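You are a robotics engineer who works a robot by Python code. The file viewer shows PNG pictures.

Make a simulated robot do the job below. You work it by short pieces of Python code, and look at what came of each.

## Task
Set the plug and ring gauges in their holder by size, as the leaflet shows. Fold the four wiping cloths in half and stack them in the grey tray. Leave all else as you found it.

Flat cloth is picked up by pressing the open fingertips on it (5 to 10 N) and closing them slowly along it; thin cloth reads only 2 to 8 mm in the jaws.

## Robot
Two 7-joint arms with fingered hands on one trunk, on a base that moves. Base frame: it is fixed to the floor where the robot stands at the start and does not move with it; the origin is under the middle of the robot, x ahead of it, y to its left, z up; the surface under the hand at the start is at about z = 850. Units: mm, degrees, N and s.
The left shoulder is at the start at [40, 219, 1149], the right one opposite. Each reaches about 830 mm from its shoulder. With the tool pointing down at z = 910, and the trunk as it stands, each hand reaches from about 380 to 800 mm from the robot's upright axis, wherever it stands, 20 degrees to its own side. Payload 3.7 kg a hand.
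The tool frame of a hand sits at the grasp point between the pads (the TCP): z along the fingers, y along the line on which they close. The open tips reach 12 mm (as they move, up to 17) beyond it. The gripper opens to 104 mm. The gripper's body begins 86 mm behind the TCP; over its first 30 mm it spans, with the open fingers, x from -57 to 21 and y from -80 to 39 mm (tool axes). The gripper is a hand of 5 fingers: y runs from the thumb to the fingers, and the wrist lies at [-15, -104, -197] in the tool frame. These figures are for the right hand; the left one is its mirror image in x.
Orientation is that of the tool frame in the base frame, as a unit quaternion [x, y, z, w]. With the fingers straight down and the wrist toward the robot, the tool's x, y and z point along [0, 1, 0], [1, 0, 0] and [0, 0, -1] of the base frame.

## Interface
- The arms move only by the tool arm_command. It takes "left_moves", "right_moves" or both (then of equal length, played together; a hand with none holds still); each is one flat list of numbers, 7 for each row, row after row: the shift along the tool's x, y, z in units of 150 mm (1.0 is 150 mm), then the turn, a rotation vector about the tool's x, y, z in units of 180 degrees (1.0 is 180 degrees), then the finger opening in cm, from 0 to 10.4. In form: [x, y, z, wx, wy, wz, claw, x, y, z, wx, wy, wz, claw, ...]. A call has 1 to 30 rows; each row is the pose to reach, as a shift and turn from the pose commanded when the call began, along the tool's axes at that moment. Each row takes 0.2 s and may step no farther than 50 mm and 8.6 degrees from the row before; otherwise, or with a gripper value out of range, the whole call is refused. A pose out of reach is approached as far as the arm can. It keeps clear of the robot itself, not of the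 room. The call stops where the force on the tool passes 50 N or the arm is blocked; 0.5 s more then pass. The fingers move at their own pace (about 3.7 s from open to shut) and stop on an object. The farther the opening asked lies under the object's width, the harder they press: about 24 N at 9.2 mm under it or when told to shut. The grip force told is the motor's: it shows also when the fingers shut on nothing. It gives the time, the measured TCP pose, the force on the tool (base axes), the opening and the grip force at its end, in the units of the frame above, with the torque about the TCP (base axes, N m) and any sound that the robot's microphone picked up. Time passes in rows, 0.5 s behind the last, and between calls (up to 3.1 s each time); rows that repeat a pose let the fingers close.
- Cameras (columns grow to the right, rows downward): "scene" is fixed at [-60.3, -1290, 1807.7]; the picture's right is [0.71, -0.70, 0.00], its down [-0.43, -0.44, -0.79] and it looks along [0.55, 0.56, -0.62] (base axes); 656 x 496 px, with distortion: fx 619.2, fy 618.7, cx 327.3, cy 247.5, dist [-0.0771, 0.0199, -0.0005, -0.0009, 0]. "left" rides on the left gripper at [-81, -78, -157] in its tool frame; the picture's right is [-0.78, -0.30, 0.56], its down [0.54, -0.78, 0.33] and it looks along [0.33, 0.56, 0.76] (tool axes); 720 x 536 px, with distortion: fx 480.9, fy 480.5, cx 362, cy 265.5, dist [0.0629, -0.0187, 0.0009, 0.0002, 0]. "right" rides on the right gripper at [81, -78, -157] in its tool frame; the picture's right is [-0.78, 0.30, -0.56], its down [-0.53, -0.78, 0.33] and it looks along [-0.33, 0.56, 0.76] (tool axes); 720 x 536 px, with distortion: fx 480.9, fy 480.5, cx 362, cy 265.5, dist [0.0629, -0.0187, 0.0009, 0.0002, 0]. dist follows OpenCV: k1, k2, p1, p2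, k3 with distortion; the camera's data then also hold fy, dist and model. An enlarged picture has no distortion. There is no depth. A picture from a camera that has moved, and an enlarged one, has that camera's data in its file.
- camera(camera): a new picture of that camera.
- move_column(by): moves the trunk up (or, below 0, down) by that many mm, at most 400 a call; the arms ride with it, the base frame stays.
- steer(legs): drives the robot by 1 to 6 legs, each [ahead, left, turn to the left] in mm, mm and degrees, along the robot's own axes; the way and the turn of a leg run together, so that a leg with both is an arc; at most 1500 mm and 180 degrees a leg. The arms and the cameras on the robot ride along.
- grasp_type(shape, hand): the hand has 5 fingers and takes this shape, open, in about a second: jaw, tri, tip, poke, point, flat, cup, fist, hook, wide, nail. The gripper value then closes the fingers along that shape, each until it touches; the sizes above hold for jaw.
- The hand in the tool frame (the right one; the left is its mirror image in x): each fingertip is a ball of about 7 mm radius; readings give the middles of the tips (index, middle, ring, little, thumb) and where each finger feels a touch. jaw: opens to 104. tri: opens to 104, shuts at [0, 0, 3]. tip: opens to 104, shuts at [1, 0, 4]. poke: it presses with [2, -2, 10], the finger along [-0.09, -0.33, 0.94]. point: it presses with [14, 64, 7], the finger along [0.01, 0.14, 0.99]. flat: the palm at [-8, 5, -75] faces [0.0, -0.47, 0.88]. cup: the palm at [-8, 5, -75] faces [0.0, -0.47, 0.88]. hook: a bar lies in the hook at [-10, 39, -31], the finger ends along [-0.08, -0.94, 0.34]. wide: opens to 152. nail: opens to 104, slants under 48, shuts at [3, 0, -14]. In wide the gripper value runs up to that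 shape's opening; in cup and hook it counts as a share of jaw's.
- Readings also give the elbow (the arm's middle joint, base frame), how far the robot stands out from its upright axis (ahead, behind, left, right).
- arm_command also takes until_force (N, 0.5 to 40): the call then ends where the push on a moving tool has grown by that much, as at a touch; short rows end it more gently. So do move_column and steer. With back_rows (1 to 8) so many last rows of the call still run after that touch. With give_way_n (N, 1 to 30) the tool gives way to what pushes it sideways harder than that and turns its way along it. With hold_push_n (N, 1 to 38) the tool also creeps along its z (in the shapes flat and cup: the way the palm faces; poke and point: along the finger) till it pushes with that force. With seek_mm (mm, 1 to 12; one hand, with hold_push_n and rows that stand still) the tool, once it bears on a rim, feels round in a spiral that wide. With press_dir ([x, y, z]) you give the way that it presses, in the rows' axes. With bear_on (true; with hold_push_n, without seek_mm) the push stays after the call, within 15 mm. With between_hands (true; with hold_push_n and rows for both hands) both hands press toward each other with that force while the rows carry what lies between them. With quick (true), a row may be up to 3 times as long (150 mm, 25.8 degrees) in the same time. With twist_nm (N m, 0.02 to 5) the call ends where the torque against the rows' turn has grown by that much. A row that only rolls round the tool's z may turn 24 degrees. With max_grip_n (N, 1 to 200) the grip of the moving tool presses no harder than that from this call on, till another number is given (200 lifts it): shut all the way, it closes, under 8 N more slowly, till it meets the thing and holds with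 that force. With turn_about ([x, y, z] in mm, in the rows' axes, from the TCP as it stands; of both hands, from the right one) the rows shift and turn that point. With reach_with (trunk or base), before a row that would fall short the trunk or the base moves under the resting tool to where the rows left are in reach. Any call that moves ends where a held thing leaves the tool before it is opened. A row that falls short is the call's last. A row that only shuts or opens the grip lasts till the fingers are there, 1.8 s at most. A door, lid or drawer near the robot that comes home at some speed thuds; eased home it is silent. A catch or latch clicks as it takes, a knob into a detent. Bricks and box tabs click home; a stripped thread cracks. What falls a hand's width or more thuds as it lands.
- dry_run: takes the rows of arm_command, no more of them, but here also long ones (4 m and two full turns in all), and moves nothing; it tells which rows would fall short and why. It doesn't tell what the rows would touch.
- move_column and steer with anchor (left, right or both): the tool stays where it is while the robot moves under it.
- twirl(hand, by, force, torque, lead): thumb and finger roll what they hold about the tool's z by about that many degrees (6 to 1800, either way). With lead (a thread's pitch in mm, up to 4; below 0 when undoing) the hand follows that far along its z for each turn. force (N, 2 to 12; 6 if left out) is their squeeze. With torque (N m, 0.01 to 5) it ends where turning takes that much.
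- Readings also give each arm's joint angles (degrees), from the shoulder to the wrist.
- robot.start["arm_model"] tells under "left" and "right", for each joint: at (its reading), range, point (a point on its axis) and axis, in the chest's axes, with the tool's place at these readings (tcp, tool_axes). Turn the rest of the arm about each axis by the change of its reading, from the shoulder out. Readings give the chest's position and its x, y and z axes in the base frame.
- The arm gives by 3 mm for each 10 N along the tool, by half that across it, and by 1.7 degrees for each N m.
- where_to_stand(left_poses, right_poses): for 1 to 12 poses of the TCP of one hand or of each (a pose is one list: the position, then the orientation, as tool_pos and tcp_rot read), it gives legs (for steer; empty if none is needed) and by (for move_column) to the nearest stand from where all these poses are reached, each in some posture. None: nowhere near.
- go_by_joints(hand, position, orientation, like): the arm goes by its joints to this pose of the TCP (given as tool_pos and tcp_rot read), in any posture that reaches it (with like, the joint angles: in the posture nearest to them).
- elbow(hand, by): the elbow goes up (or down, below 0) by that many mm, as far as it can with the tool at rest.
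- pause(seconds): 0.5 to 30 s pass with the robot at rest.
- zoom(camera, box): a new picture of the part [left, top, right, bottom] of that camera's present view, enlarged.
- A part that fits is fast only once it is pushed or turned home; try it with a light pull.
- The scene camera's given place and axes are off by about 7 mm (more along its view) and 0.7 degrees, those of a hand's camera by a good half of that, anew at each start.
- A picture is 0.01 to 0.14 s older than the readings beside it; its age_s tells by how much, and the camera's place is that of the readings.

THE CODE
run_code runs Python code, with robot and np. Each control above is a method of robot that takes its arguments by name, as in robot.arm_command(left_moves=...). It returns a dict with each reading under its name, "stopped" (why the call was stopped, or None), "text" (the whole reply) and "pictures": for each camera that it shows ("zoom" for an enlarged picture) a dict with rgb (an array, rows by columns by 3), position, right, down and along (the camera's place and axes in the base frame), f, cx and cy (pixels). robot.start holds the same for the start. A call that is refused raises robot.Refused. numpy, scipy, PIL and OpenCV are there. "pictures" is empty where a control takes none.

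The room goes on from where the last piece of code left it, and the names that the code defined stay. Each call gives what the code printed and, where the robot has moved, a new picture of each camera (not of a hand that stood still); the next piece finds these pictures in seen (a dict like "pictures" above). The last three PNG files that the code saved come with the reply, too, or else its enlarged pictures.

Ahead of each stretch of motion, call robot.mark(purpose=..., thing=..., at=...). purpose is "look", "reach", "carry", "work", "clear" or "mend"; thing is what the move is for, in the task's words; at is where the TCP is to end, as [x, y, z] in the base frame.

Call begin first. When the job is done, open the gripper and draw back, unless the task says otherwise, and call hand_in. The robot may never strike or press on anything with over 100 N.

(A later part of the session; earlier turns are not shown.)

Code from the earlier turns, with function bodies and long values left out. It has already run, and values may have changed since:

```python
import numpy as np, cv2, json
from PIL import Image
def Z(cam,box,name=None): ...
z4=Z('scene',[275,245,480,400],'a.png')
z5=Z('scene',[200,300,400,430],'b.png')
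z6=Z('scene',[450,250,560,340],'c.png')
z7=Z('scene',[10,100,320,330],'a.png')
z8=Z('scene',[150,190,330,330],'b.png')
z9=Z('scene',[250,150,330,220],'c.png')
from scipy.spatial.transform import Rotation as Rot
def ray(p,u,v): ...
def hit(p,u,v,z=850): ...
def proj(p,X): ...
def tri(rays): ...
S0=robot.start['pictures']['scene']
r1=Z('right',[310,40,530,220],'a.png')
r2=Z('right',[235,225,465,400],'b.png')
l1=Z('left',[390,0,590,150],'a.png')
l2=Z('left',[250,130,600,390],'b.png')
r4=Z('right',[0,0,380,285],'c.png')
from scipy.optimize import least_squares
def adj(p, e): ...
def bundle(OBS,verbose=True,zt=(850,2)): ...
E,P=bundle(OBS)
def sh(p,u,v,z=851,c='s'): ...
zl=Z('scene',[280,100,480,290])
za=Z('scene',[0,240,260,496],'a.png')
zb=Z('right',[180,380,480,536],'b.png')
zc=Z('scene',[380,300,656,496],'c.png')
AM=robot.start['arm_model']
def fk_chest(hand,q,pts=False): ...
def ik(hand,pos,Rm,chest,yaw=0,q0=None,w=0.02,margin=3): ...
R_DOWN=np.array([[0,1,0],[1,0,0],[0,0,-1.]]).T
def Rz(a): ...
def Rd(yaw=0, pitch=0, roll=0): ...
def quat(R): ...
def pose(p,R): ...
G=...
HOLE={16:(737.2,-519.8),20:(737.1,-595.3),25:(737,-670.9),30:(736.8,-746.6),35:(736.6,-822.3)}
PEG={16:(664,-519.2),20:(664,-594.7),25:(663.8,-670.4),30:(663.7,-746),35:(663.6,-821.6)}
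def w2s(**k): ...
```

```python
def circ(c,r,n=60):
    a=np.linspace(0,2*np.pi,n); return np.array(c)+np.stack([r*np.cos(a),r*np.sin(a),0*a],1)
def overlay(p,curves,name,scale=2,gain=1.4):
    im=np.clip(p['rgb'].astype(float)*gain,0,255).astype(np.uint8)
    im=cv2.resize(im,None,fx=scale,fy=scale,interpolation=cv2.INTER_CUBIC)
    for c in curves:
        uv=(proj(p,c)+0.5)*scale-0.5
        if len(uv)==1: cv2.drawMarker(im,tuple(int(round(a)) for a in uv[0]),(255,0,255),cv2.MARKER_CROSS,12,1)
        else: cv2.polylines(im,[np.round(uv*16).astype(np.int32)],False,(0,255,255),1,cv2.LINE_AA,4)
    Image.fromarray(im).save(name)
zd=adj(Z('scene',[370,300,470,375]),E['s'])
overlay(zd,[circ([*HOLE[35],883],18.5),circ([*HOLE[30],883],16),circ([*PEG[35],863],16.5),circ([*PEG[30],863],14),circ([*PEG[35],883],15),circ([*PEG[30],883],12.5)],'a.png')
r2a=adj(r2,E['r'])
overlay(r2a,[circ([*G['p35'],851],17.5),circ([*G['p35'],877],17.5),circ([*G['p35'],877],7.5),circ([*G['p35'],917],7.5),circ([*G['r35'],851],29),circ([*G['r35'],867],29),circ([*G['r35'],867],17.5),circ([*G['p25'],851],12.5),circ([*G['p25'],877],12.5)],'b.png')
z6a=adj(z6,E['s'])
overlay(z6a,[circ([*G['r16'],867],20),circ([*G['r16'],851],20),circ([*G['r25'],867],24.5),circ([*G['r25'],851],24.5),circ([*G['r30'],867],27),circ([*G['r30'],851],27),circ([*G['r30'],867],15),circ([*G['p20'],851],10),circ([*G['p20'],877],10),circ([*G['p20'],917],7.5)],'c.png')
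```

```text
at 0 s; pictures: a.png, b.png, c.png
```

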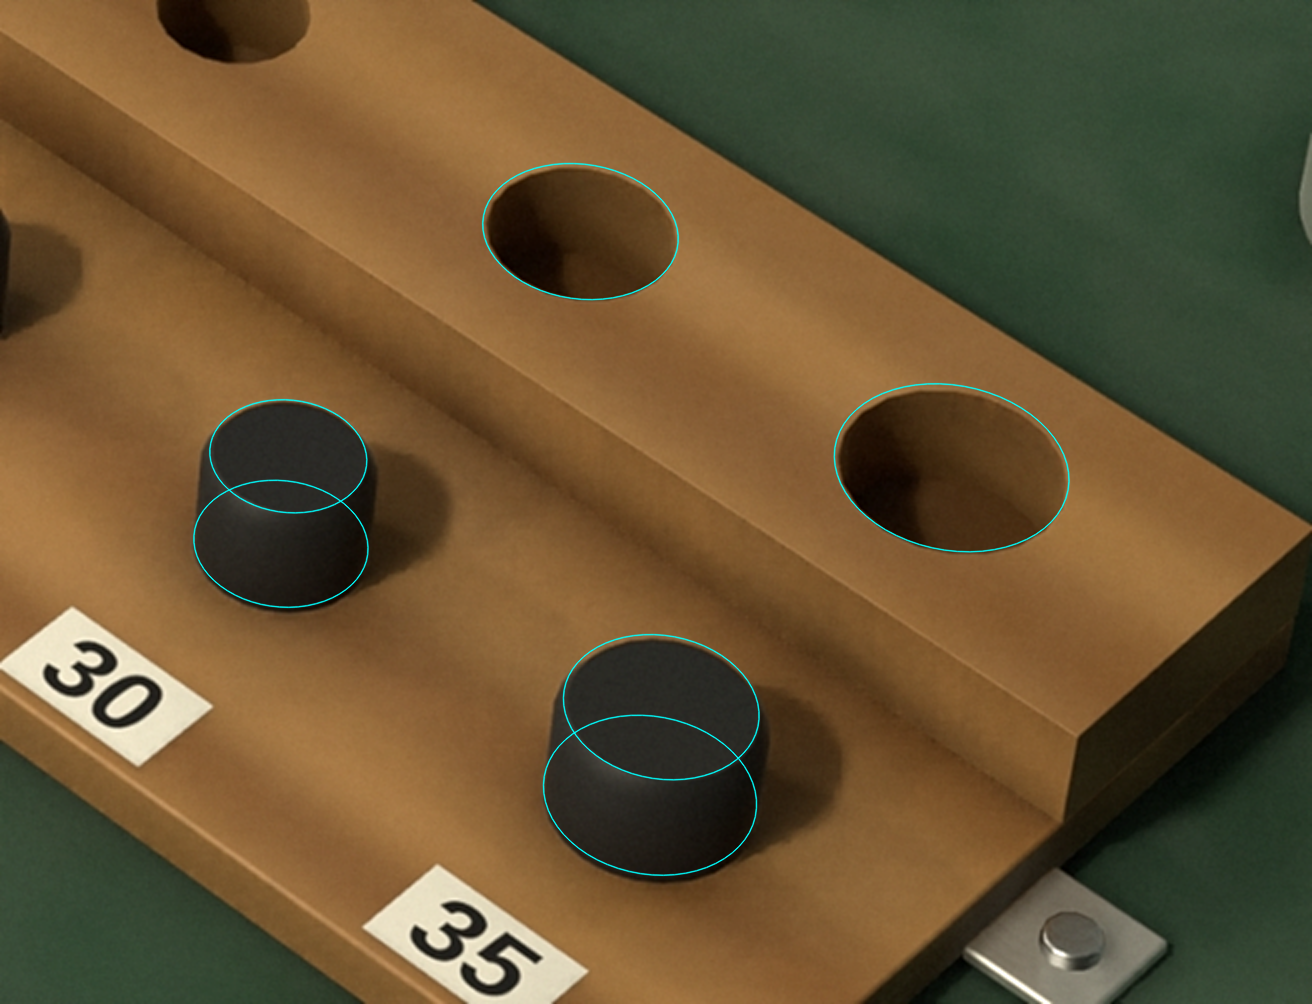

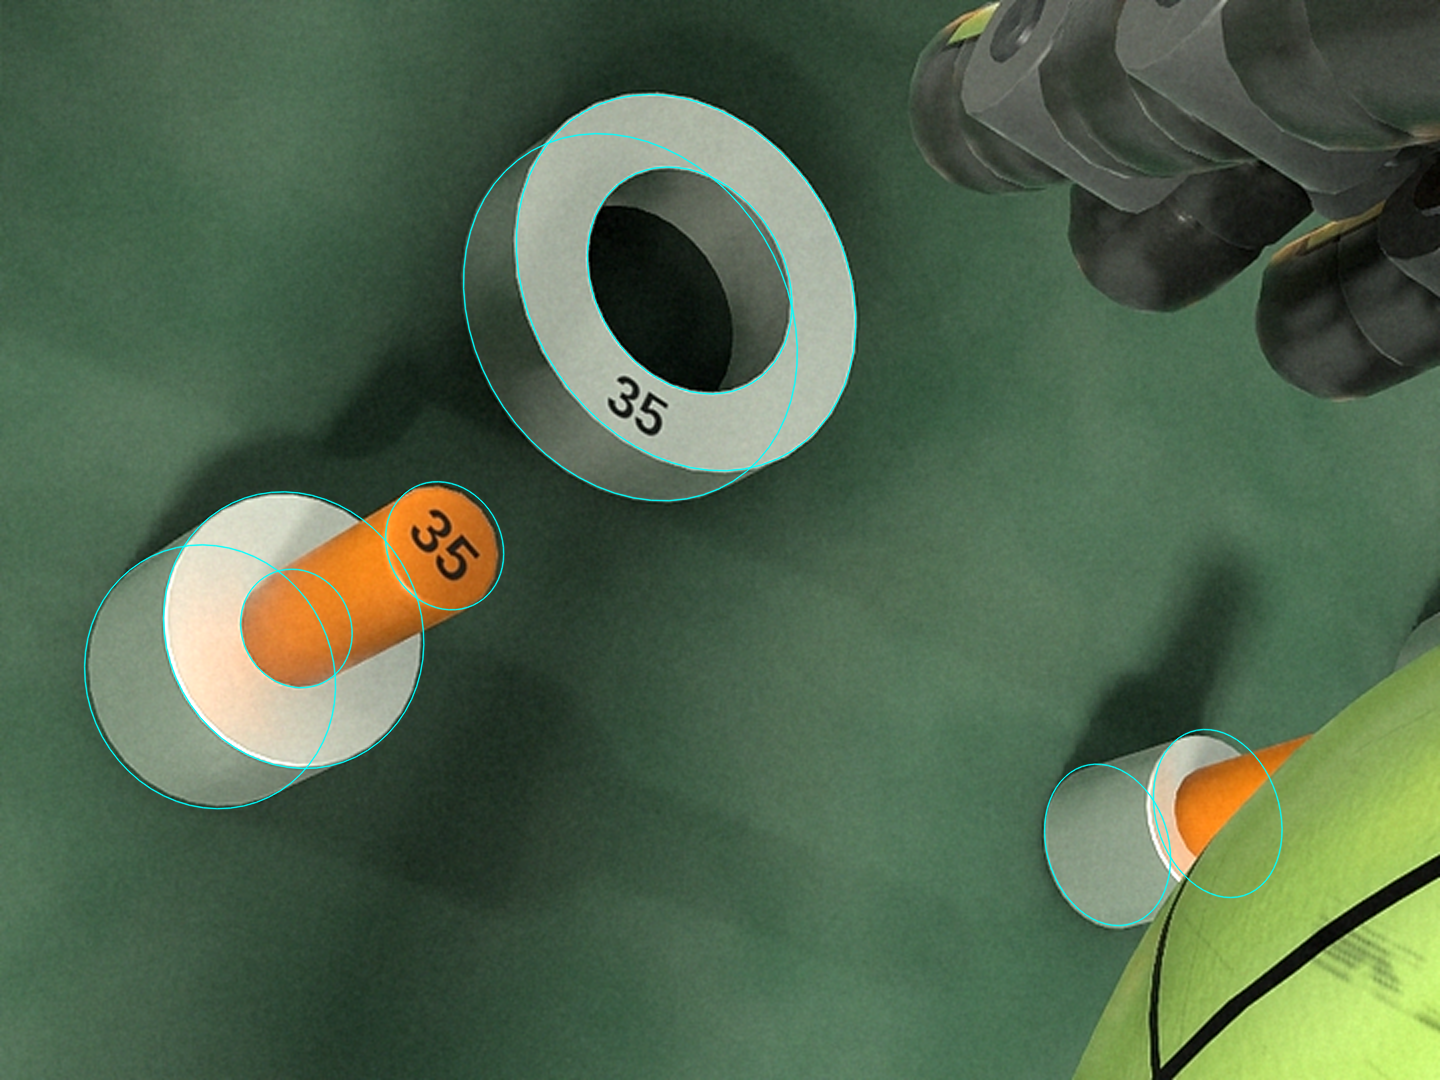

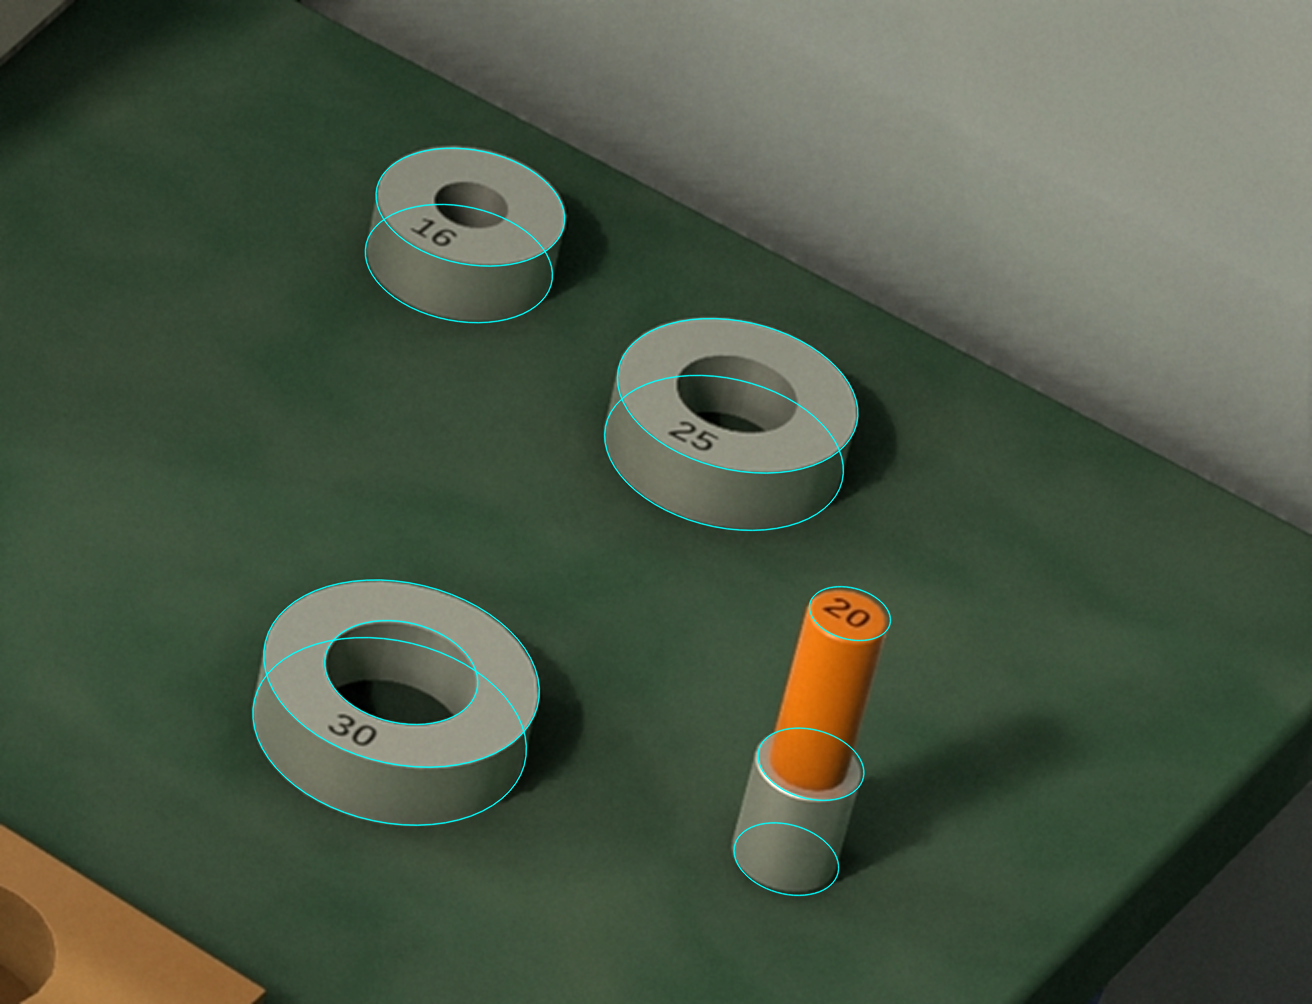

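```python
def chk(hand,base,items,cz=1148.5):
    ch=np.array([base[0]+2,base[1],cz]); q=None
    for n,p,R in items:
        q0=[60,30,30,80,60,-70,0] if hand=='right' else [60,30,-30,80,-60,-70,0]
        q,e=ik(hand,p,R,ch,base[2],q0=np.array(AM['right']['at']) if hand=='right' else np.array(AM['left']['at']))
        el=Rz(base[2])@fk_chest(hand,q,True)[2][3]+ch
        print(hand,n,'err %.1f'%e,q.round(0),'elbow',el.round(0))
A=(60,-480,0)
chk('right',(0,0,0),[('p35',[*G['p35'],895],Rd(0)),('p35up',[*G['p35'],980],Rd(0))])
chk('right',A,[(n,[*G[n],895],Rd(0)) for n in('p25','p30')]+[(n,[*G[n],980],Rd(0)) for n in('p25','p30')]+[('h%d'%n,[*HOLE[n],950],Rd(0)) for n in(35,30,25)]+[(n,[*G[n],862],Rd(0)) for n in('r20','r35')]+[('g%d'%n,[*PEG[n],900],Rd(0)) for n in(35,20)])
for B in [(200,-560,0),(200,-580,12)]:
    print(B)
    chk('right',B,[('p20',[*G['p20'],895],Rd(0)),('h20',[*HOLE[20],950],Rd(0)),('r30',[*G['r30'],862],Rd(0)),('r25',[*G['r25'],862],Rd(15)),('r16',[*G['r16'],862],Rd(25))]+[('g%d'%n,[*PEG[n],900],Rd(15)) for n in(30,25,16)])
    chk('left',B,[('p16',[*G['p16'],895],Rd(0)),('h16',[*HOLE[16],950],Rd(0))])
```

```text
right p35 err 0.0 [  1.  48.  29. 104.  54. -86.  -8.] elbow [  63. -459.  945.]
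right p35up err 0.0 [ 10.  57.  28. 105.  61. -95.  -2.] elbow [  87. -487.  990.]
right p25 err 0.0 [  21.   21.  -22.  135.   13. -112.   33.] elbow [ 225. -802.  877.]
right p30 err 0.0 [ 14.  40.   7. 117.  39. -93.  12.] elbow [ 180. -901.  920.]
right p25 err 0.1 [  54.   41.  -42.  136.   46. -112.   63.] elbow [ 309. -896. 1018.]
right p30 err 0.0 [  28.   44.    5.  118.   46. -105.   16.] elbow [ 226. -919.  960.]
right h35 err 0.0 [ 61.  22.  -9.  59.  24. -82.  -4.] elbow [ 368. -812. 1022.]
right h30 err 0.0 [ 59.  16. -13.  65.  20. -85.   5.] elbow [ 374. -779. 1010.]
right h25 err 0.0 [ 59.   9. -17.  66.  15. -86.  12.] elbow [ 381. -741. 1007.]
right r20 err 0.0 [ 18.  25. -11. 122.  20. -97.  22.] elbow [ 209. -830.  883.]
right r35 err 0.0 [  25.    6.  -37.  120.   -2. -106.   37.] elbow [ 249. -720.  870.]
right g35 err 0.0 [ 42.  27.  -6.  83.  28. -86.   3.] elbow [ 304. -841.  953.]
right g20 err 0.0 [ 45.   6. -24.  87.   9. -92.  23.] elbow [ 338. -722.  941.]
(200, -560, 0)
right p20 err 0.0 [ 60.  19.  -8.  48.  22. -71.  -8.] elbow [ 511. -879. 1020.]
right h20 err 0.0 [  47.    0.  -33.   99.    6. -108.   34.] elbow [ 486. -768.  948.]
right r30 err 0.0 [ 50.  15. -11.  63.  18. -75.   3.] elbow [ 489. -856.  968.]
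right r25 err 43.0 [ 77.   8.  -4.   8.  23. -43. -30.] elbow [ 551. -821. 1098.]
right r16 err 54.3 [ 77.   3.  -6.   8.  27. -43. -36.] elbow [ 553. -792. 1097.]
right g30 err 0.0 [  26.   24.  -14.  122.   29. -101.   15.] elbow [ 386. -902.  897.]
right g25 err 0.0 [  30.   15.  -24.  121.   20. -104.   20.] elbow [ 410. -851.  892.]
right g16 err 0.0 [  37.   -4.  -41.  107.    4. -104.   30.] elbow [ 441. -743.  905.]
left p16 err 0.0 [ 74.  33. -59.  39.  64. -56.   2.] elbow [ 507. -178. 1085.]
left h16 err 0.0 [ 77.  23. -75.  99.  45. -90.  70.] elbow [ 535. -234. 1089.]
(200, -580, 12)
right p20 err 0.0 [ 46.  34.  -2.  67.  27. -79.  -0.] elbow [ 521. -913.  981.]
right h20 err 0.0 [  49.   17.  -36.  109.   17. -112.   49.] elbow [ 538. -816.  961.]
right r30 err 0.0 [ 38.  28.  -4.  79.  21. -80.  10.] elbow [ 502. -888.  943.]
right r25 err 9.9 [ 77.  20.  -3.   8.  24. -50. -30.] elbow [ 595. -830. 1101.]
right r16 err 21.3 [ 77.  15.  -2.   8.  25. -49. -35.] elbow [ 598. -799. 1100.]
right g30 err 0.0 [  15.   33.   -4.  132.   32. -102.   22.] elbow [ 408. -934.  898.]
right g25 err 0.0 [  23.   23.  -17.  130.   20. -107.   27.] elbow [ 440. -874.  888.]
right g16 err 0.0 [  34.    4.  -36.  115.    3. -109.   35.] elbow [ 474. -753.  896.]
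left p16 err 19.4 [ 82.   8. -56.   8.  67. -47. -17.] elbow [ 496. -262. 1117.]
left h16 err 0.0 [ 79.  10. -76.  89.  46. -84.  62.] elbow [ 490. -254. 1093.]
at 0 s; pictures: none, as the robot has not moved
```

```python
from scipy.spatial.transform import Slerp
ST=dict(robot.start)
def upd(r,show=True):
    for k,v in r.items():
        if k!='pictures': ST[k]=v
    if show: print(r['text'])
    return r
def cur(h): return np.array(ST[h+'_tool_pos'],float),Rot.from_quat(ST[h+'_tcp_rot']).as_matrix()
def brief(r,hands=('left','right')):
    upd(r,False)
    print('t',r.get('time'),'stopped:',r.get('stopped'),[ (k,v) for k,v in r.items() if 'sound' in k or 'heard' in k])
    for h in hands:
        if h+'_tool_pos' in r:
            p,R=cur(h); e=Rot.from_matrix(R@R_DOWN.T).as_euler('ZYX',degrees=True)
            print(' ',h,p,'ypr',e,'F',r.get(h+'_ft_force'),'w',r.get(h+'_width'),'g',r.get(h+'_grasp_force'),'elb',r.get(h+'_elbow'),'q',np.round(r.get(h+'_joint angles',[]),0))
    return r
def rows_from(h,poses,start=None):
    p0,R0=start if start is not None else cur(h); out=[]
    for p,R,w in poses:
        out+=list(R0.T@(np.array(p)-p0)/150)+list(Rot.from_matrix(R0.T@R).as_rotvec()/np.pi)+[float(np.clip(w,0,152))/10]
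    return [float(a) for a in out]
def dense(start,wps,blend=40):
    # start,(p,R,w); wps list of (p,R,w); corners rounded
    pts=[start]+list(wps)
    R0=start[1]
    V=[np.r_[np.array(p,float),Rot.from_matrix(R@R0.T).as_rotvec(degrees=True),w] for p,R,w in pts]
    out=[V[0]]
    for i in range(1,len(V)):
        if i<len(V)-1:
            a,b,c=V[i-1],V[i],V[i+1]
            la=max(np.linalg.norm((b-a)[:3]),1e-6);lc=max(np.linalg.norm((c-b)[:3]),1e-6)
            bl=blend[i-1] if hasattr(blend,'__len__') else blend
            s=b+(a-b)*min(bl/la,0.5);e=b+(c-b)*min(bl/lc,0.5)
            l=out[-1]
            out+=[l+(s-l)*t for t in np.linspace(0,1,40)[1:]]
            out+=[(1-t)**2*s+2*t*(1-t)*b+t*t*e for t in np.linspace(0,1,40)[1:]]
        else:
            l=out[-1]; out+=[l+(V[i]-l)*t for t in np.linspace(0,1,40)[1:]]
    return np.array(out),R0
def plan(h,wps,v=38,wv=7.0,blend=40,n=None,w0=None,gv=None,start=None):
    p0,R0=start if start is not None else cur(h)
    D,R0=dense((p0,R0,wps[0][2] if w0 is None else w0),wps,blend)
    d=np.diff(D,axis=0)
    c=np.maximum(np.linalg.norm(d[:,:3],axis=1)/v,np.linalg.norm(d[:,3:6],axis=1)/wv)+1e-9
    if gv: c=np.maximum(c,np.abs(d[:,6])/gv)
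    s=np.r_[0,np.cumsum(c)];L=s[-1]
    N=n or max(2,int(np.ceil(L+2)))
    vel=np.minimum(1,np.minimum((np.arange(N)+1)/2.5,(N-np.arange(N))/3.0))
    u=np.cumsum(vel)/vel.sum()*L
    res=[]
    for t in u:
        x=np.array([np.interp(t,s,D[:,k]) for k in range(7)])
        res.append((x[:3],Rot.from_rotvec(x[3:6],degrees=True).as_matrix()@R0,x[6]))
    return res
def go(h,wps,hold=0,v=38,wv=7.0,blend=40,n=None,w0=None,gv=None,**kw):
    ps=plan(h,wps,v,wv,blend,n,w0,gv); ps=ps+[ps[-1]]*hold
    assert len(ps)<=30,len(ps)
    return brief(robot.arm_command(**{h+'_moves':rows_from(h,ps)},**kw),(h,))
def dry(h,wps,**k):
    ps=plan(h,wps,**k); print(len(ps),robot.dry_run(**{h+'_moves':rows_from(h,ps[:30])})['text'])
robot.mark(purpose='reach',thing='plug gauge 35',at=[415.5,-498.8,895])
r=upd(robot.grasp_type(shape='tri',hand='right'))
```

```text
time: 0.9
left_tool_pos: [502.8, -54.7, 1081.3]
left_tcp_rot: [0.707, 0.708, 0.002, -0.002]
left_ft_force: [0.0, -0.2, 0.1]
left_moment: [0.03, 0.01, 0.01]
left_width: 103.6
left_grasp_force: 0.0
left_shape: jaw
left_fingertips: [[-5.7, 58.1, 2.6], [10.8, 58.7, 4.1], [27.9, 59.4, -0.6], [43.4, 57.1, -18.6], [-0.5, -59.4, 1.2]]
left_joint angles: [92.0, 5.4, -67.8, 90.4, 53.6, -105.4, 72.9]
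left_elbow: [356.9, 230.0, 1168.2]
right_tool_pos: [342.1, -487.9, 1052.8]
right_tcp_rot: [0.71, 0.705, 0.0, -0.002]
right_ft_force: [0.1, 0.2, -0.1]
right_moment: [-0.02, 0.0, -0.01]
right_width: 102.2
right_grasp_force: 0.0
right_shape: tri
right_fingertips: [[9.4, 58.2, 2.7], [-9.9, 58.5, 3.9], [-25.5, -7.5, -49.6], [-35.7, -8.7, -57.1], [-0.6, -59.5, 2.3]]
right_joint angles: [7.5, 60.6, 44.5, 116.0, 70.7, -110.6, 4.8]
right_elbow: [73.0, -501.9, 1008.9]
trunk travel left (down, up): [-386.0, 85.0]
robot x, y, heading: [-0.9, 1.2, -0.1]
stands out: [580.0, 350.0, 290.0, 570.0]
chest position: [1.7, -2.8, 1148.5]
chest axes: [[1.0, 0.0, -0.0015], [0.0, 1.0, 0.0023], [0.0015, -0.0023, 1.0]]
at 1 s; pictures: scene
```

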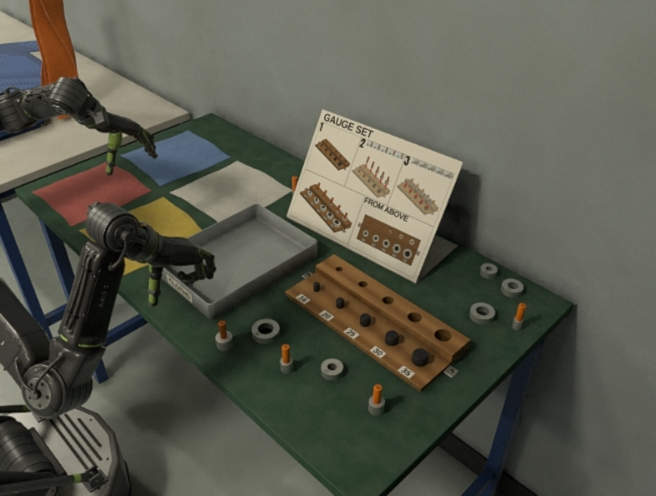

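```python
r=go('right',[([415.5,-498.8,985],Rd(0),42),([415.5,-498.8,935],Rd(0),42)],v=30)
```

```text
t 2.8 stopped: None []
  right [ 415.9 -499.   933.9] ypr [-0.   0.1 -0.2] F [0.0, 0.1, 0.2] w 42.3 g 0.0 elb [51.9, -495.8, 995.0] q [ -2.  59.  28. 106.  63. -83.   0.]
at 3 s; pictures: scene, right
```

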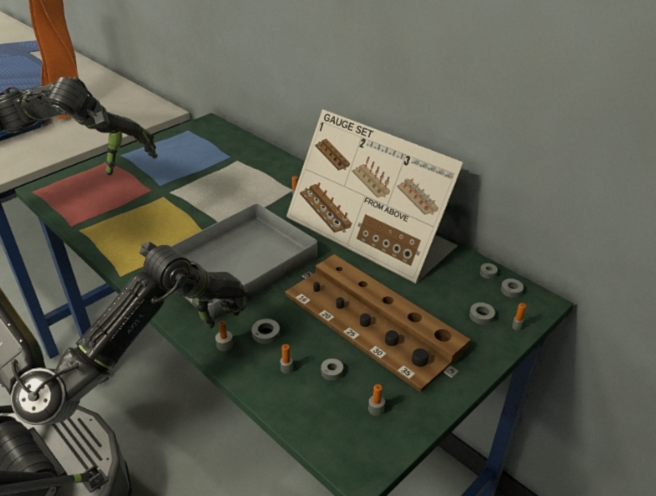

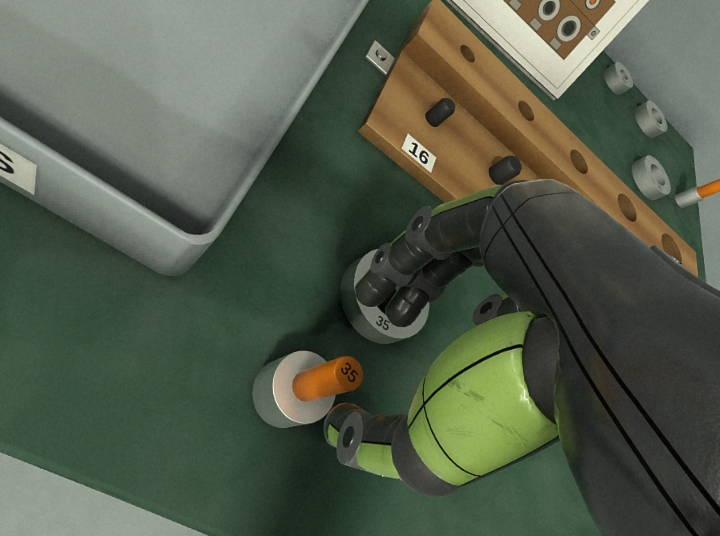

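```python
def tips(h):
    p,R=cur(h); return np.array(ST[h+'_fingertips'])@R.T+p
def ball(p,c,r=7):
    d=np.array(c)-np.array(p['position']);d/=np.linalg.norm(d)
    a=np.cross(d,[0,0,1.]);a/=np.linalg.norm(a);b=np.cross(d,a);t=np.linspace(0,2*np.pi,40)
    return np.array(c)+r*(np.outer(np.cos(t),a)+np.outer(np.sin(t),b))
def zoom_at(cam,X,half,ar=0.75):
    p=robot.camera(camera=cam)['pictures'][cam]
    u,v=proj(adj(p,E[cam[0]]),X)[0];H,W=p['rgb'].shape[:2]
    u=np.clip(u,half,W-half);v=np.clip(v,half*ar,H-half*ar)
    return Z(cam,[int(u-half),int(v-half*ar),int(u+half),int(v+half*ar)])
def plugc(xy,n,z0=851): return [circ([*xy,z0],n/2),circ([*xy,z0+26],n/2),circ([*xy,z0+26],7.5),circ([*xy,z0+66],7.5)]
print(ST['right_fingertips'])
ra=zoom_at('right',[415,-499,915],130);sa=zoom_at('scene',[415,-499,915],55)
T=tips('right')
a=adj(ra,E['r']);overlay(a,[ball(a,T[i]) for i in(0,1,4)]+plugc(G['p35'],35),'a.png',scale=1.5)
a=adj(sa,E['s']);overlay(a,[ball(a,T[i]) for i in(0,1,4)]+plugc(G['p35'],35),'b.png',scale=1.5,gain=2)
zy=Z('scene',[60,180,220,300],'c.png')
```

```text
[[9.0, 28.3, 3.6], [-8.7, 28.1, 3.5], [-25.6, -7.8, -55.1], [-36.1, -7.4, -62.7], [0.2, -29.1, 2.6]]
at 3 s; pictures: a.png, b.png, c.png
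```

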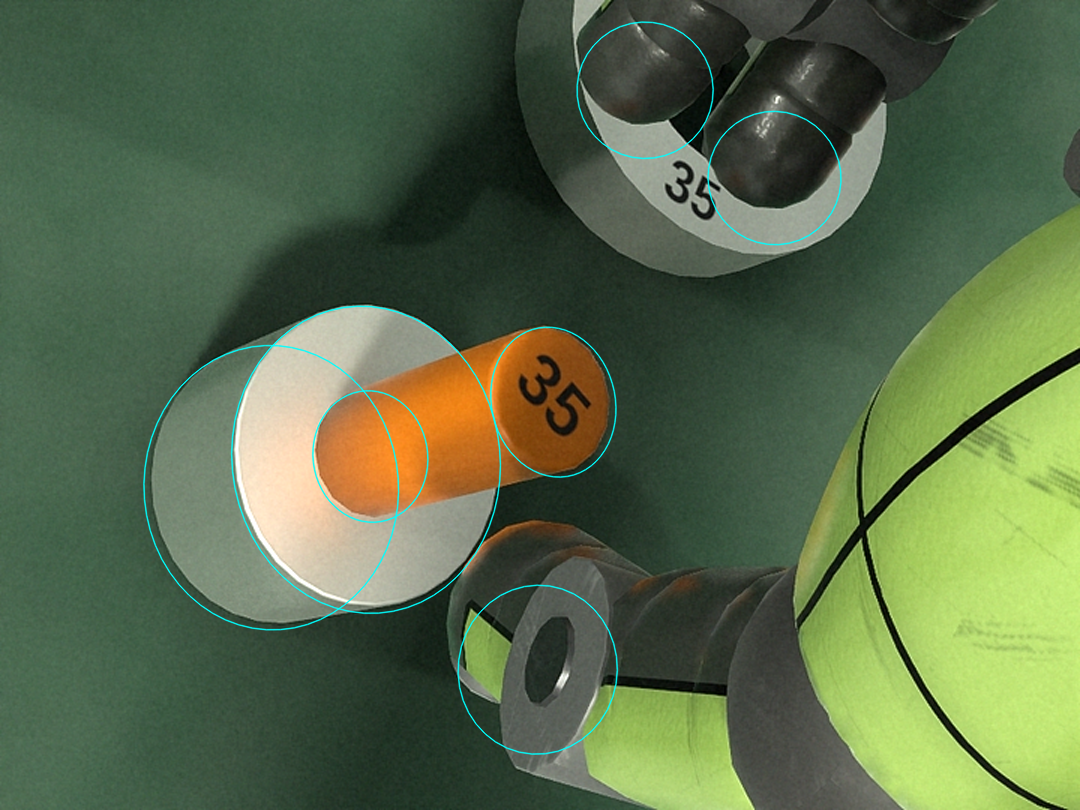

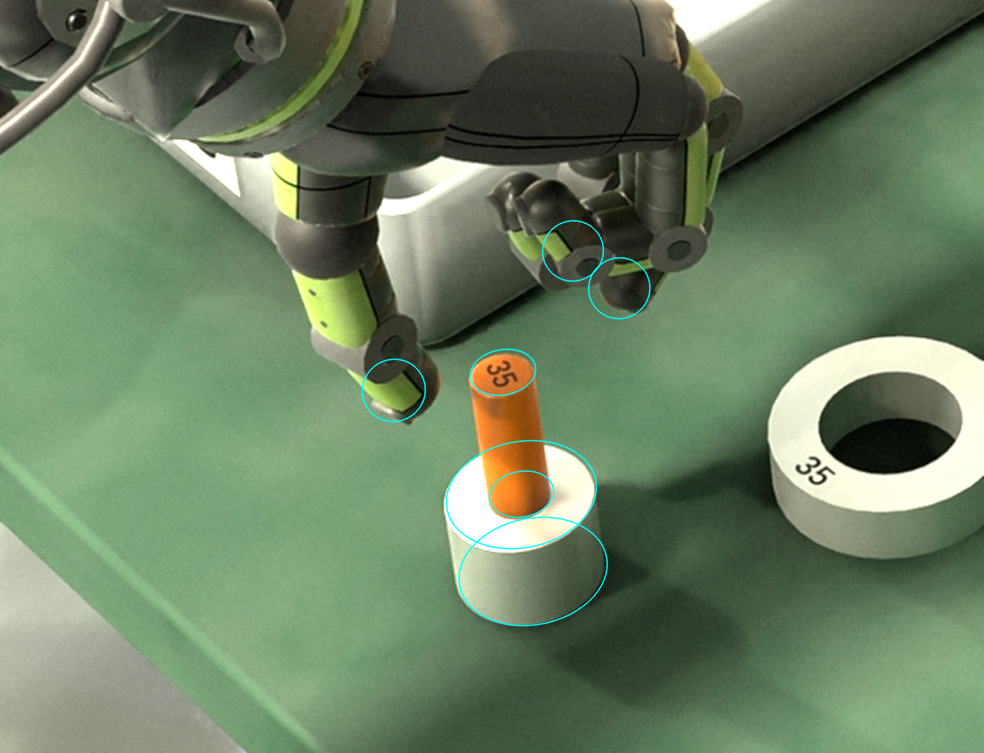

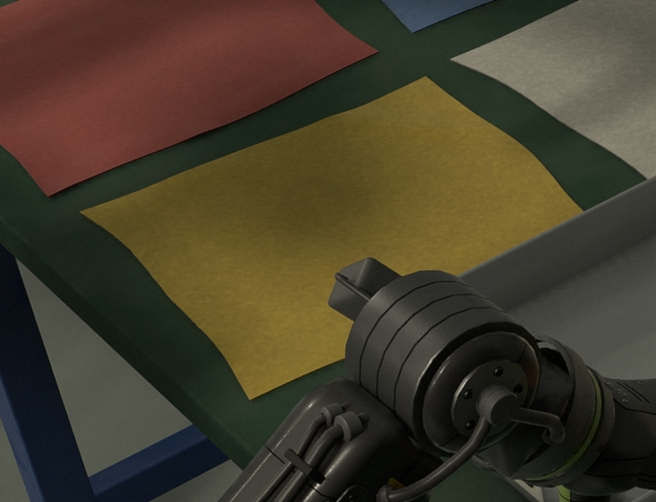

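```python
robot.mark(purpose='reach',thing='plug gauge 35',at=[411,-499,898])
ps=plan('right',[([411,-499,915],Rd(0),34),([411,-499,898],Rd(0),30)],v=15,w0=42)
ps+=[(ps[-1][0],ps[-1][1],0)]*2
r=brief(robot.arm_command(right_moves=rows_from('right',ps),max_grip_n=20),('right',))
print(r['text'])
```

```text
t 6.8 stopped: None []
  right [ 409.7 -497.7  899.5] ypr [ 0.2 -0.2  0.2] F [0.4, 0.2, -1.3] w 4.8 g 14.4 elb [38.0, -484.0, 974.1] q [ -6.  55.  29. 107.  60. -80.  -2.]
time: 6.8
left_tool_pos: [502.9, -54.9, 1081.2]
left_tcp_rot: [0.707, 0.708, 0.002, -0.002]
left_ft_force: [-0.2, 0.1, 0.4]
left_mean force: [-0.14, 0.01, 0.37]
left_moment: [-0.02, 0.0, -0.01]
left_width: 103.6
left_grasp_force: 0.1
left_shape: jaw
left_fingertips: [[-5.7, 58.1, 2.6], [10.8, 58.7, 4.1], [27.9, 59.4, -0.6], [43.4, 57.1, -18.6], [-0.5, -59.4, 1.2]]
left_joint angles: [91.9, 5.4, -67.8, 90.5, 53.6, -105.4, 73.0]
left_elbow: [357.0, 231.0, 1168.0]
right_tool_pos: [409.7, -497.7, 899.5]
right_tcp_rot: [0.706, 0.708, 0.002, 0.0]
right_ft_force: [0.4, 0.2, -1.3]
right_mean force: [0.11, -0.03, -0.37]
right_moment: [-0.01, 0.03, -0.01]
right_width: 4.8
right_grasp_force: 14.4
right_shape: tri
right_fingertips: [[9.3, 7.1, 4.1], [-8.4, 11.2, 4.4], [-26.2, -4.9, -65.0], [-36.8, -4.9, -70.1], [1.4, -11.0, 3.2]]
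right_touch: [[5.0, 4.6, 3.7], [-5.6, 7.9, 4.4], -, -, [0.0, -6.0, 3.1]]
right_joint angles: [-6.3, 54.8, 29.3, 106.9, 60.2, -79.9, -1.9]
right_elbow: [38.0, -484.0, 974.1]
right joints allow a turn about the tool's z of: [160.0, -170.0]
trunk travel left (down, up): [-386.0, 85.0]
robot x, y, heading: [-0.9, 1.2, -0.1]
stands out: [580.0, 350.0, 290.0, 570.0]
chest position: [1.8, -2.9, 1149.2]
chest axes: [[1.0, 0.0, -0.0017], [0.0, 1.0, 0.0025], [0.0017, -0.0025, 1.0]]
at 7 s; pictures: scene, right
```

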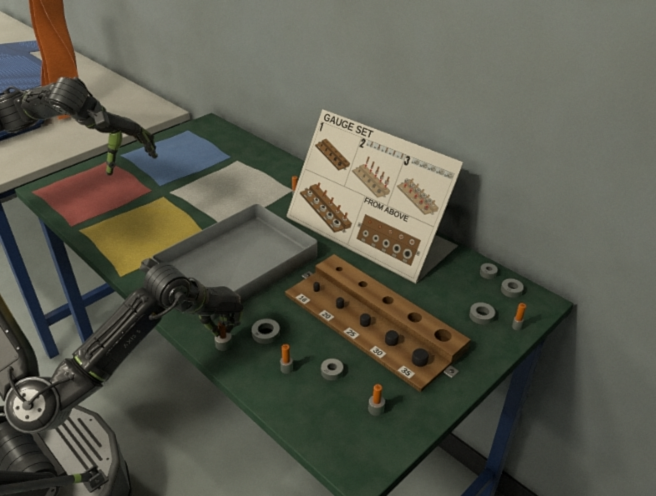

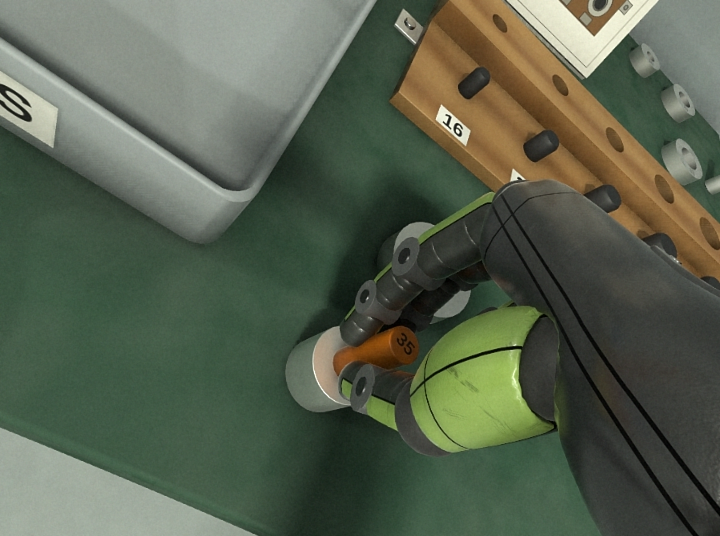

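```python
robot.mark(purpose='carry',thing='plug gauge 35',at=[733,-822,912])
r=brief(robot.move_column(by=82))
print(r.get('right_touch'),r.get('trunk travel left (down, up)'),r['chest position'])
ra=zoom_at('right',cur('right')[0]+[0,0,-15],100);sa=zoom_at('scene',cur('right')[0]+[0,0,-15],55)
```

```text
t 8.4 stopped: None []
  left [ 503.4  -54.8 1162.2] ypr [ 0.1 -0.   0.3] F [-0.1, 0.2, 0.5] w 103.6 g 0.1 elb [357.0, 231.0, 1249.0] q [  92.    6.  -68.   91.   54. -106.   73.]
  right [ 410.6 -497.9  981.4] ypr [ 0.2 -0.2  0.2] F [-0.3, 0.0, -1.9] w 3.9 g 20.0 elb [37.8, -485.2, 1057.1] q [ -6.  55.  29. 107.  61. -80.  -2.]
[[4.2, 5.1, 3.1], [-7.1, 7.9, 3.3], None, None, [-1.1, -4.6, 3.0]] [-468.0, 3.0] [3.0, -2.8, 1230.1]
at 8 s; pictures: scene, right, left, 040_zoom.png, 042_zoom.png
```

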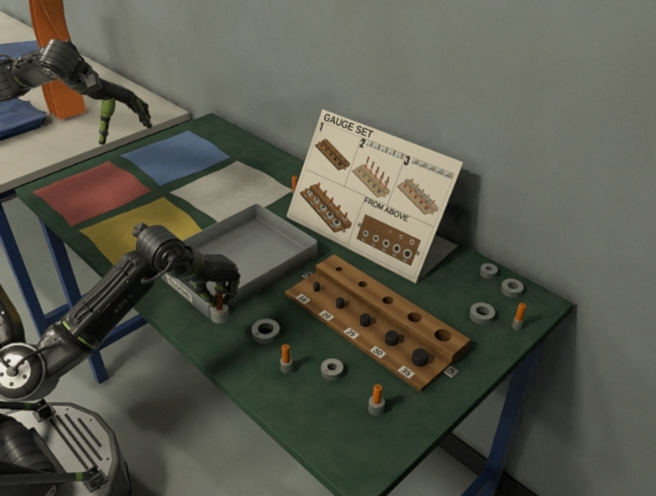

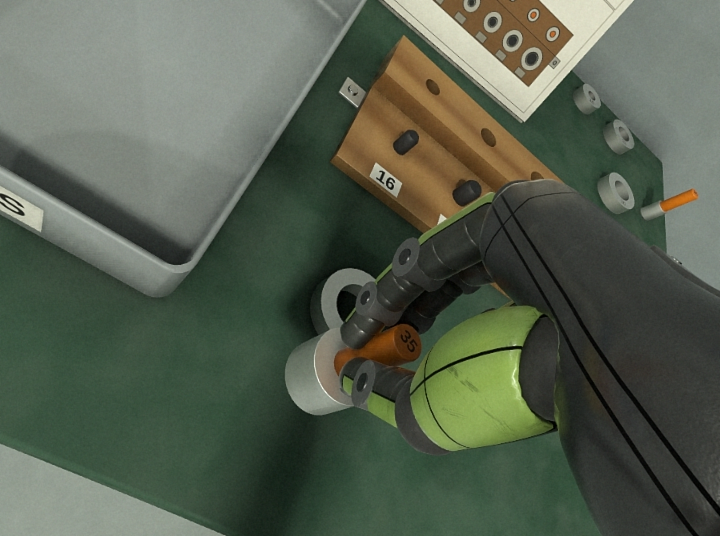

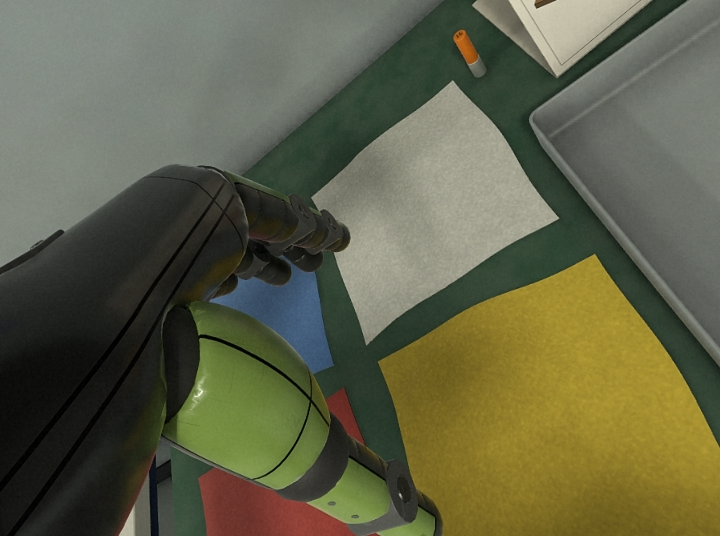

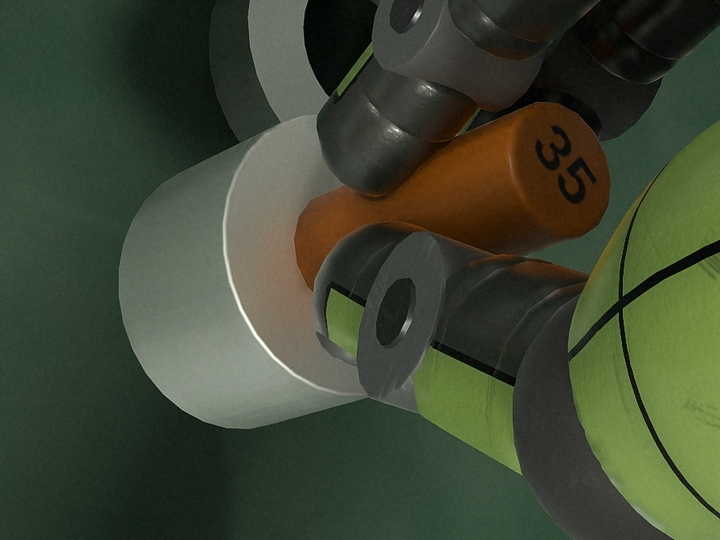

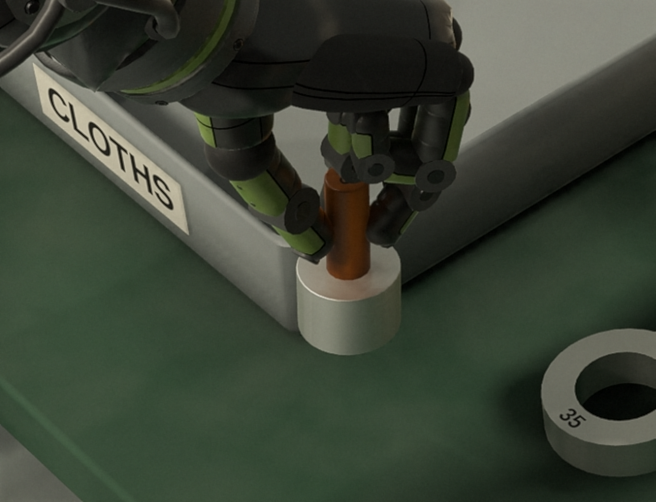

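```python
from scipy.ndimage import map_coordinates, gaussian_filter
def prep(p):
    if '_g' not in p:
        im=np.sqrt(p['rgb'].astype(float)+4)*12
        p['_g']=[gaussian_filter(im[...,k],0.9) for k in range(3)]
    return p['_g']
def measure(p,curves,srch,thr=1.2):
    g=prep(p);H,W=g[0].shape;out=[]
    t=np.arange(-srch-1,srch+1.01,0.25)
    for ci,c in enumerate(curves):
        uv=proj(p,c);tg=np.gradient(uv,axis=0);tg/=np.linalg.norm(tg,axis=1)[:,None]+1e-9;nm=np.stack([-tg[:,1],tg[:,0]],1)
        for i in range(len(c)):
            if not(srch+3<uv[i,0]<W-srch-3 and srch+3<uv[i,1]<H-srch-3): continue
            if p.get('_mask') is not None and p['_mask'][int(uv[i,1]),int(uv[i,0])]: continue
            prof=0
            for s in(-2,-1,0,1,2):
                xy=uv[i]+s*tg[i]+np.outer(t,nm[i])
                prof=prof+np.stack([map_coordinates(a,[xy[:,1],xy[:,0]],order=1) for a in g],1)/5
            gr=np.linalg.norm(prof[8:]-prof[:-8],axis=1)/2; tt=t[4:-4]
            k=np.argmax(gr*(1-0.4*(tt/srch)**2))
            if gr[k]<thr or k==0 or k==len(gr)-1: continue
            a,b=max(0,k-4),min(len(gr),k+5);w=np.maximum(gr[a:b]-0.6*gr[k],0)
            out.append((ci,i,uv[i]+nm[i]*(w@tt[a:b]/w.sum()),nm[i]))
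    return out
def efit(model,x0,sig,srchs=(12,8,4,3)):
    # model(x)-> list of (pic,curves)
    x=np.array(x0,float);x0=x.copy();sig=np.array(sig,float)
    for s in srchs:
        M=[measure(p,c,s) for p,c in model(x)]
        def res(x):
            r=[]
            for (p,c),m in zip(model(x),M):
                if not m: continue
                uv=proj(p,np.array([c[ci][i] for ci,i,_,_ in m]))
                r.append(np.sum((uv-np.array([a[2] for a in m]))*np.array([a[3] for a in m]),1))
            return np.concatenate(r)
        sc=max(0.7,s/5)
        def rr(x):
            r=res(x); return np.r_[np.sign(r)*sc*np.sqrt(np.log1p((r/sc)**2)),(x-x0)/sig]
        x=least_squares(rr,x,diff_step=None,x_scale=1.0).x
    r=res(x)
    print('  fit n',len(r),'inl',int((abs(r)<1.5).sum()),'med %.2f'%np.median(abs(r)))
    return x
def frame(c,ax,cam):
    ax=np.array(ax,float);ax/=np.linalg.norm(ax);v=np.array(cam)-c;e1=v-ax*(v@ax);D=np.linalg.norm(e1);e1/=D
    return ax,e1,np.cross(ax,e1),D
def arc(c,ax,cam,r,a0,a1,n=24):
    ax,e1,e2,D=frame(np.array(c,float),ax,cam);a=np.radians(np.linspace(a0,a1,n))
    return np.array(c)+r*(np.outer(np.cos(a),e1)+np.outer(np.sin(a),e2))
def sides(c,ax,cam,r,h0,h1,n=12):
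    ax,e1,e2,D=frame(np.array(c,float),ax,cam);al=np.arccos(r/D);h=np.linspace(h0,h1,n)
    return [np.array(c)+r*(np.cos(al)*e1+s*np.sin(al)*e2)+np.outer(h,ax) for s in(1,-1)]
def plug_curves(c,ax,cam,n):
    c=np.array(c,float);ax=np.array(ax,float)/np.linalg.norm(ax)
    return [arc(c+ax*0.6,ax,cam,n/2-0.1,-75,75)]+sides(c,ax,cam,n/2,2,24)+sides(c,ax,cam,7.5,30,63)+[arc(c+ax*65.2,ax,cam,7.3,100,260,12),arc(c+ax*25.7,ax,cam,n/2-0.3,-80,80,12)]
def ring_curves(c,ax,cam,n):
    c=np.array(c,float);ax=np.array(ax,float)/np.linalg.norm(ax)
    return [arc(c,ax,cam,n/2+12,-75,75),arc(c+ax*16,ax,cam,n/2+12,-180,175,48),arc(c+ax*16,ax,cam,n/2,-180,175,36)]+sides(c,ax,cam,n/2+12,2,14,6)
def fit_plug(pics,c0,n,tilt0=(0,0),sig=(6,6,6,8,8),name='a.png',srchs=(14,8,4,3)):
    def model(x):
        ax=[np.tan(np.radians(x[3])),np.tan(np.radians(x[4])),1]
        return [(p,plug_curves(x[:3],ax,p['position'],n)) for p in pics]
    x=efit(model,[*c0,*tilt0],sig,srchs)
    show(model(x),name); return x
def show(m,name,gain=1.5):
    ims=[]
    for p,c in m:
        overlay(p,c,'_t.png',scale=1,gain=gain);a=np.array(Image.open('_t.png'));b=np.zeros((545,a.shape[1],3),np.uint8);b[:min(545,len(a))]=a[:545];ims.append(b)
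    import os;os.remove('_t.png')
    Image.fromarray(np.concatenate(ims,1)).save(name)
ra_=adj(ra,E['r']);sa_=adj(sa,E['s'])
x=fit_plug([ra_,sa_],[415,-499,933],35);print(x, cur('right')[0])
x1=fit_plug([ra_],x[:3],35,name='b.png');print(x1)
```

```text
fit n 157 inl 118 med 0.81
[ 414.3 -497.7  932.4    3.5   -2.1] [ 410.6 -497.9  981.4]
  fit n 83 inl 73 med 0.79
[ 415.2 -498.6  930.7    1.2   -0. ]
at 8 s; pictures: a.png, b.png
```

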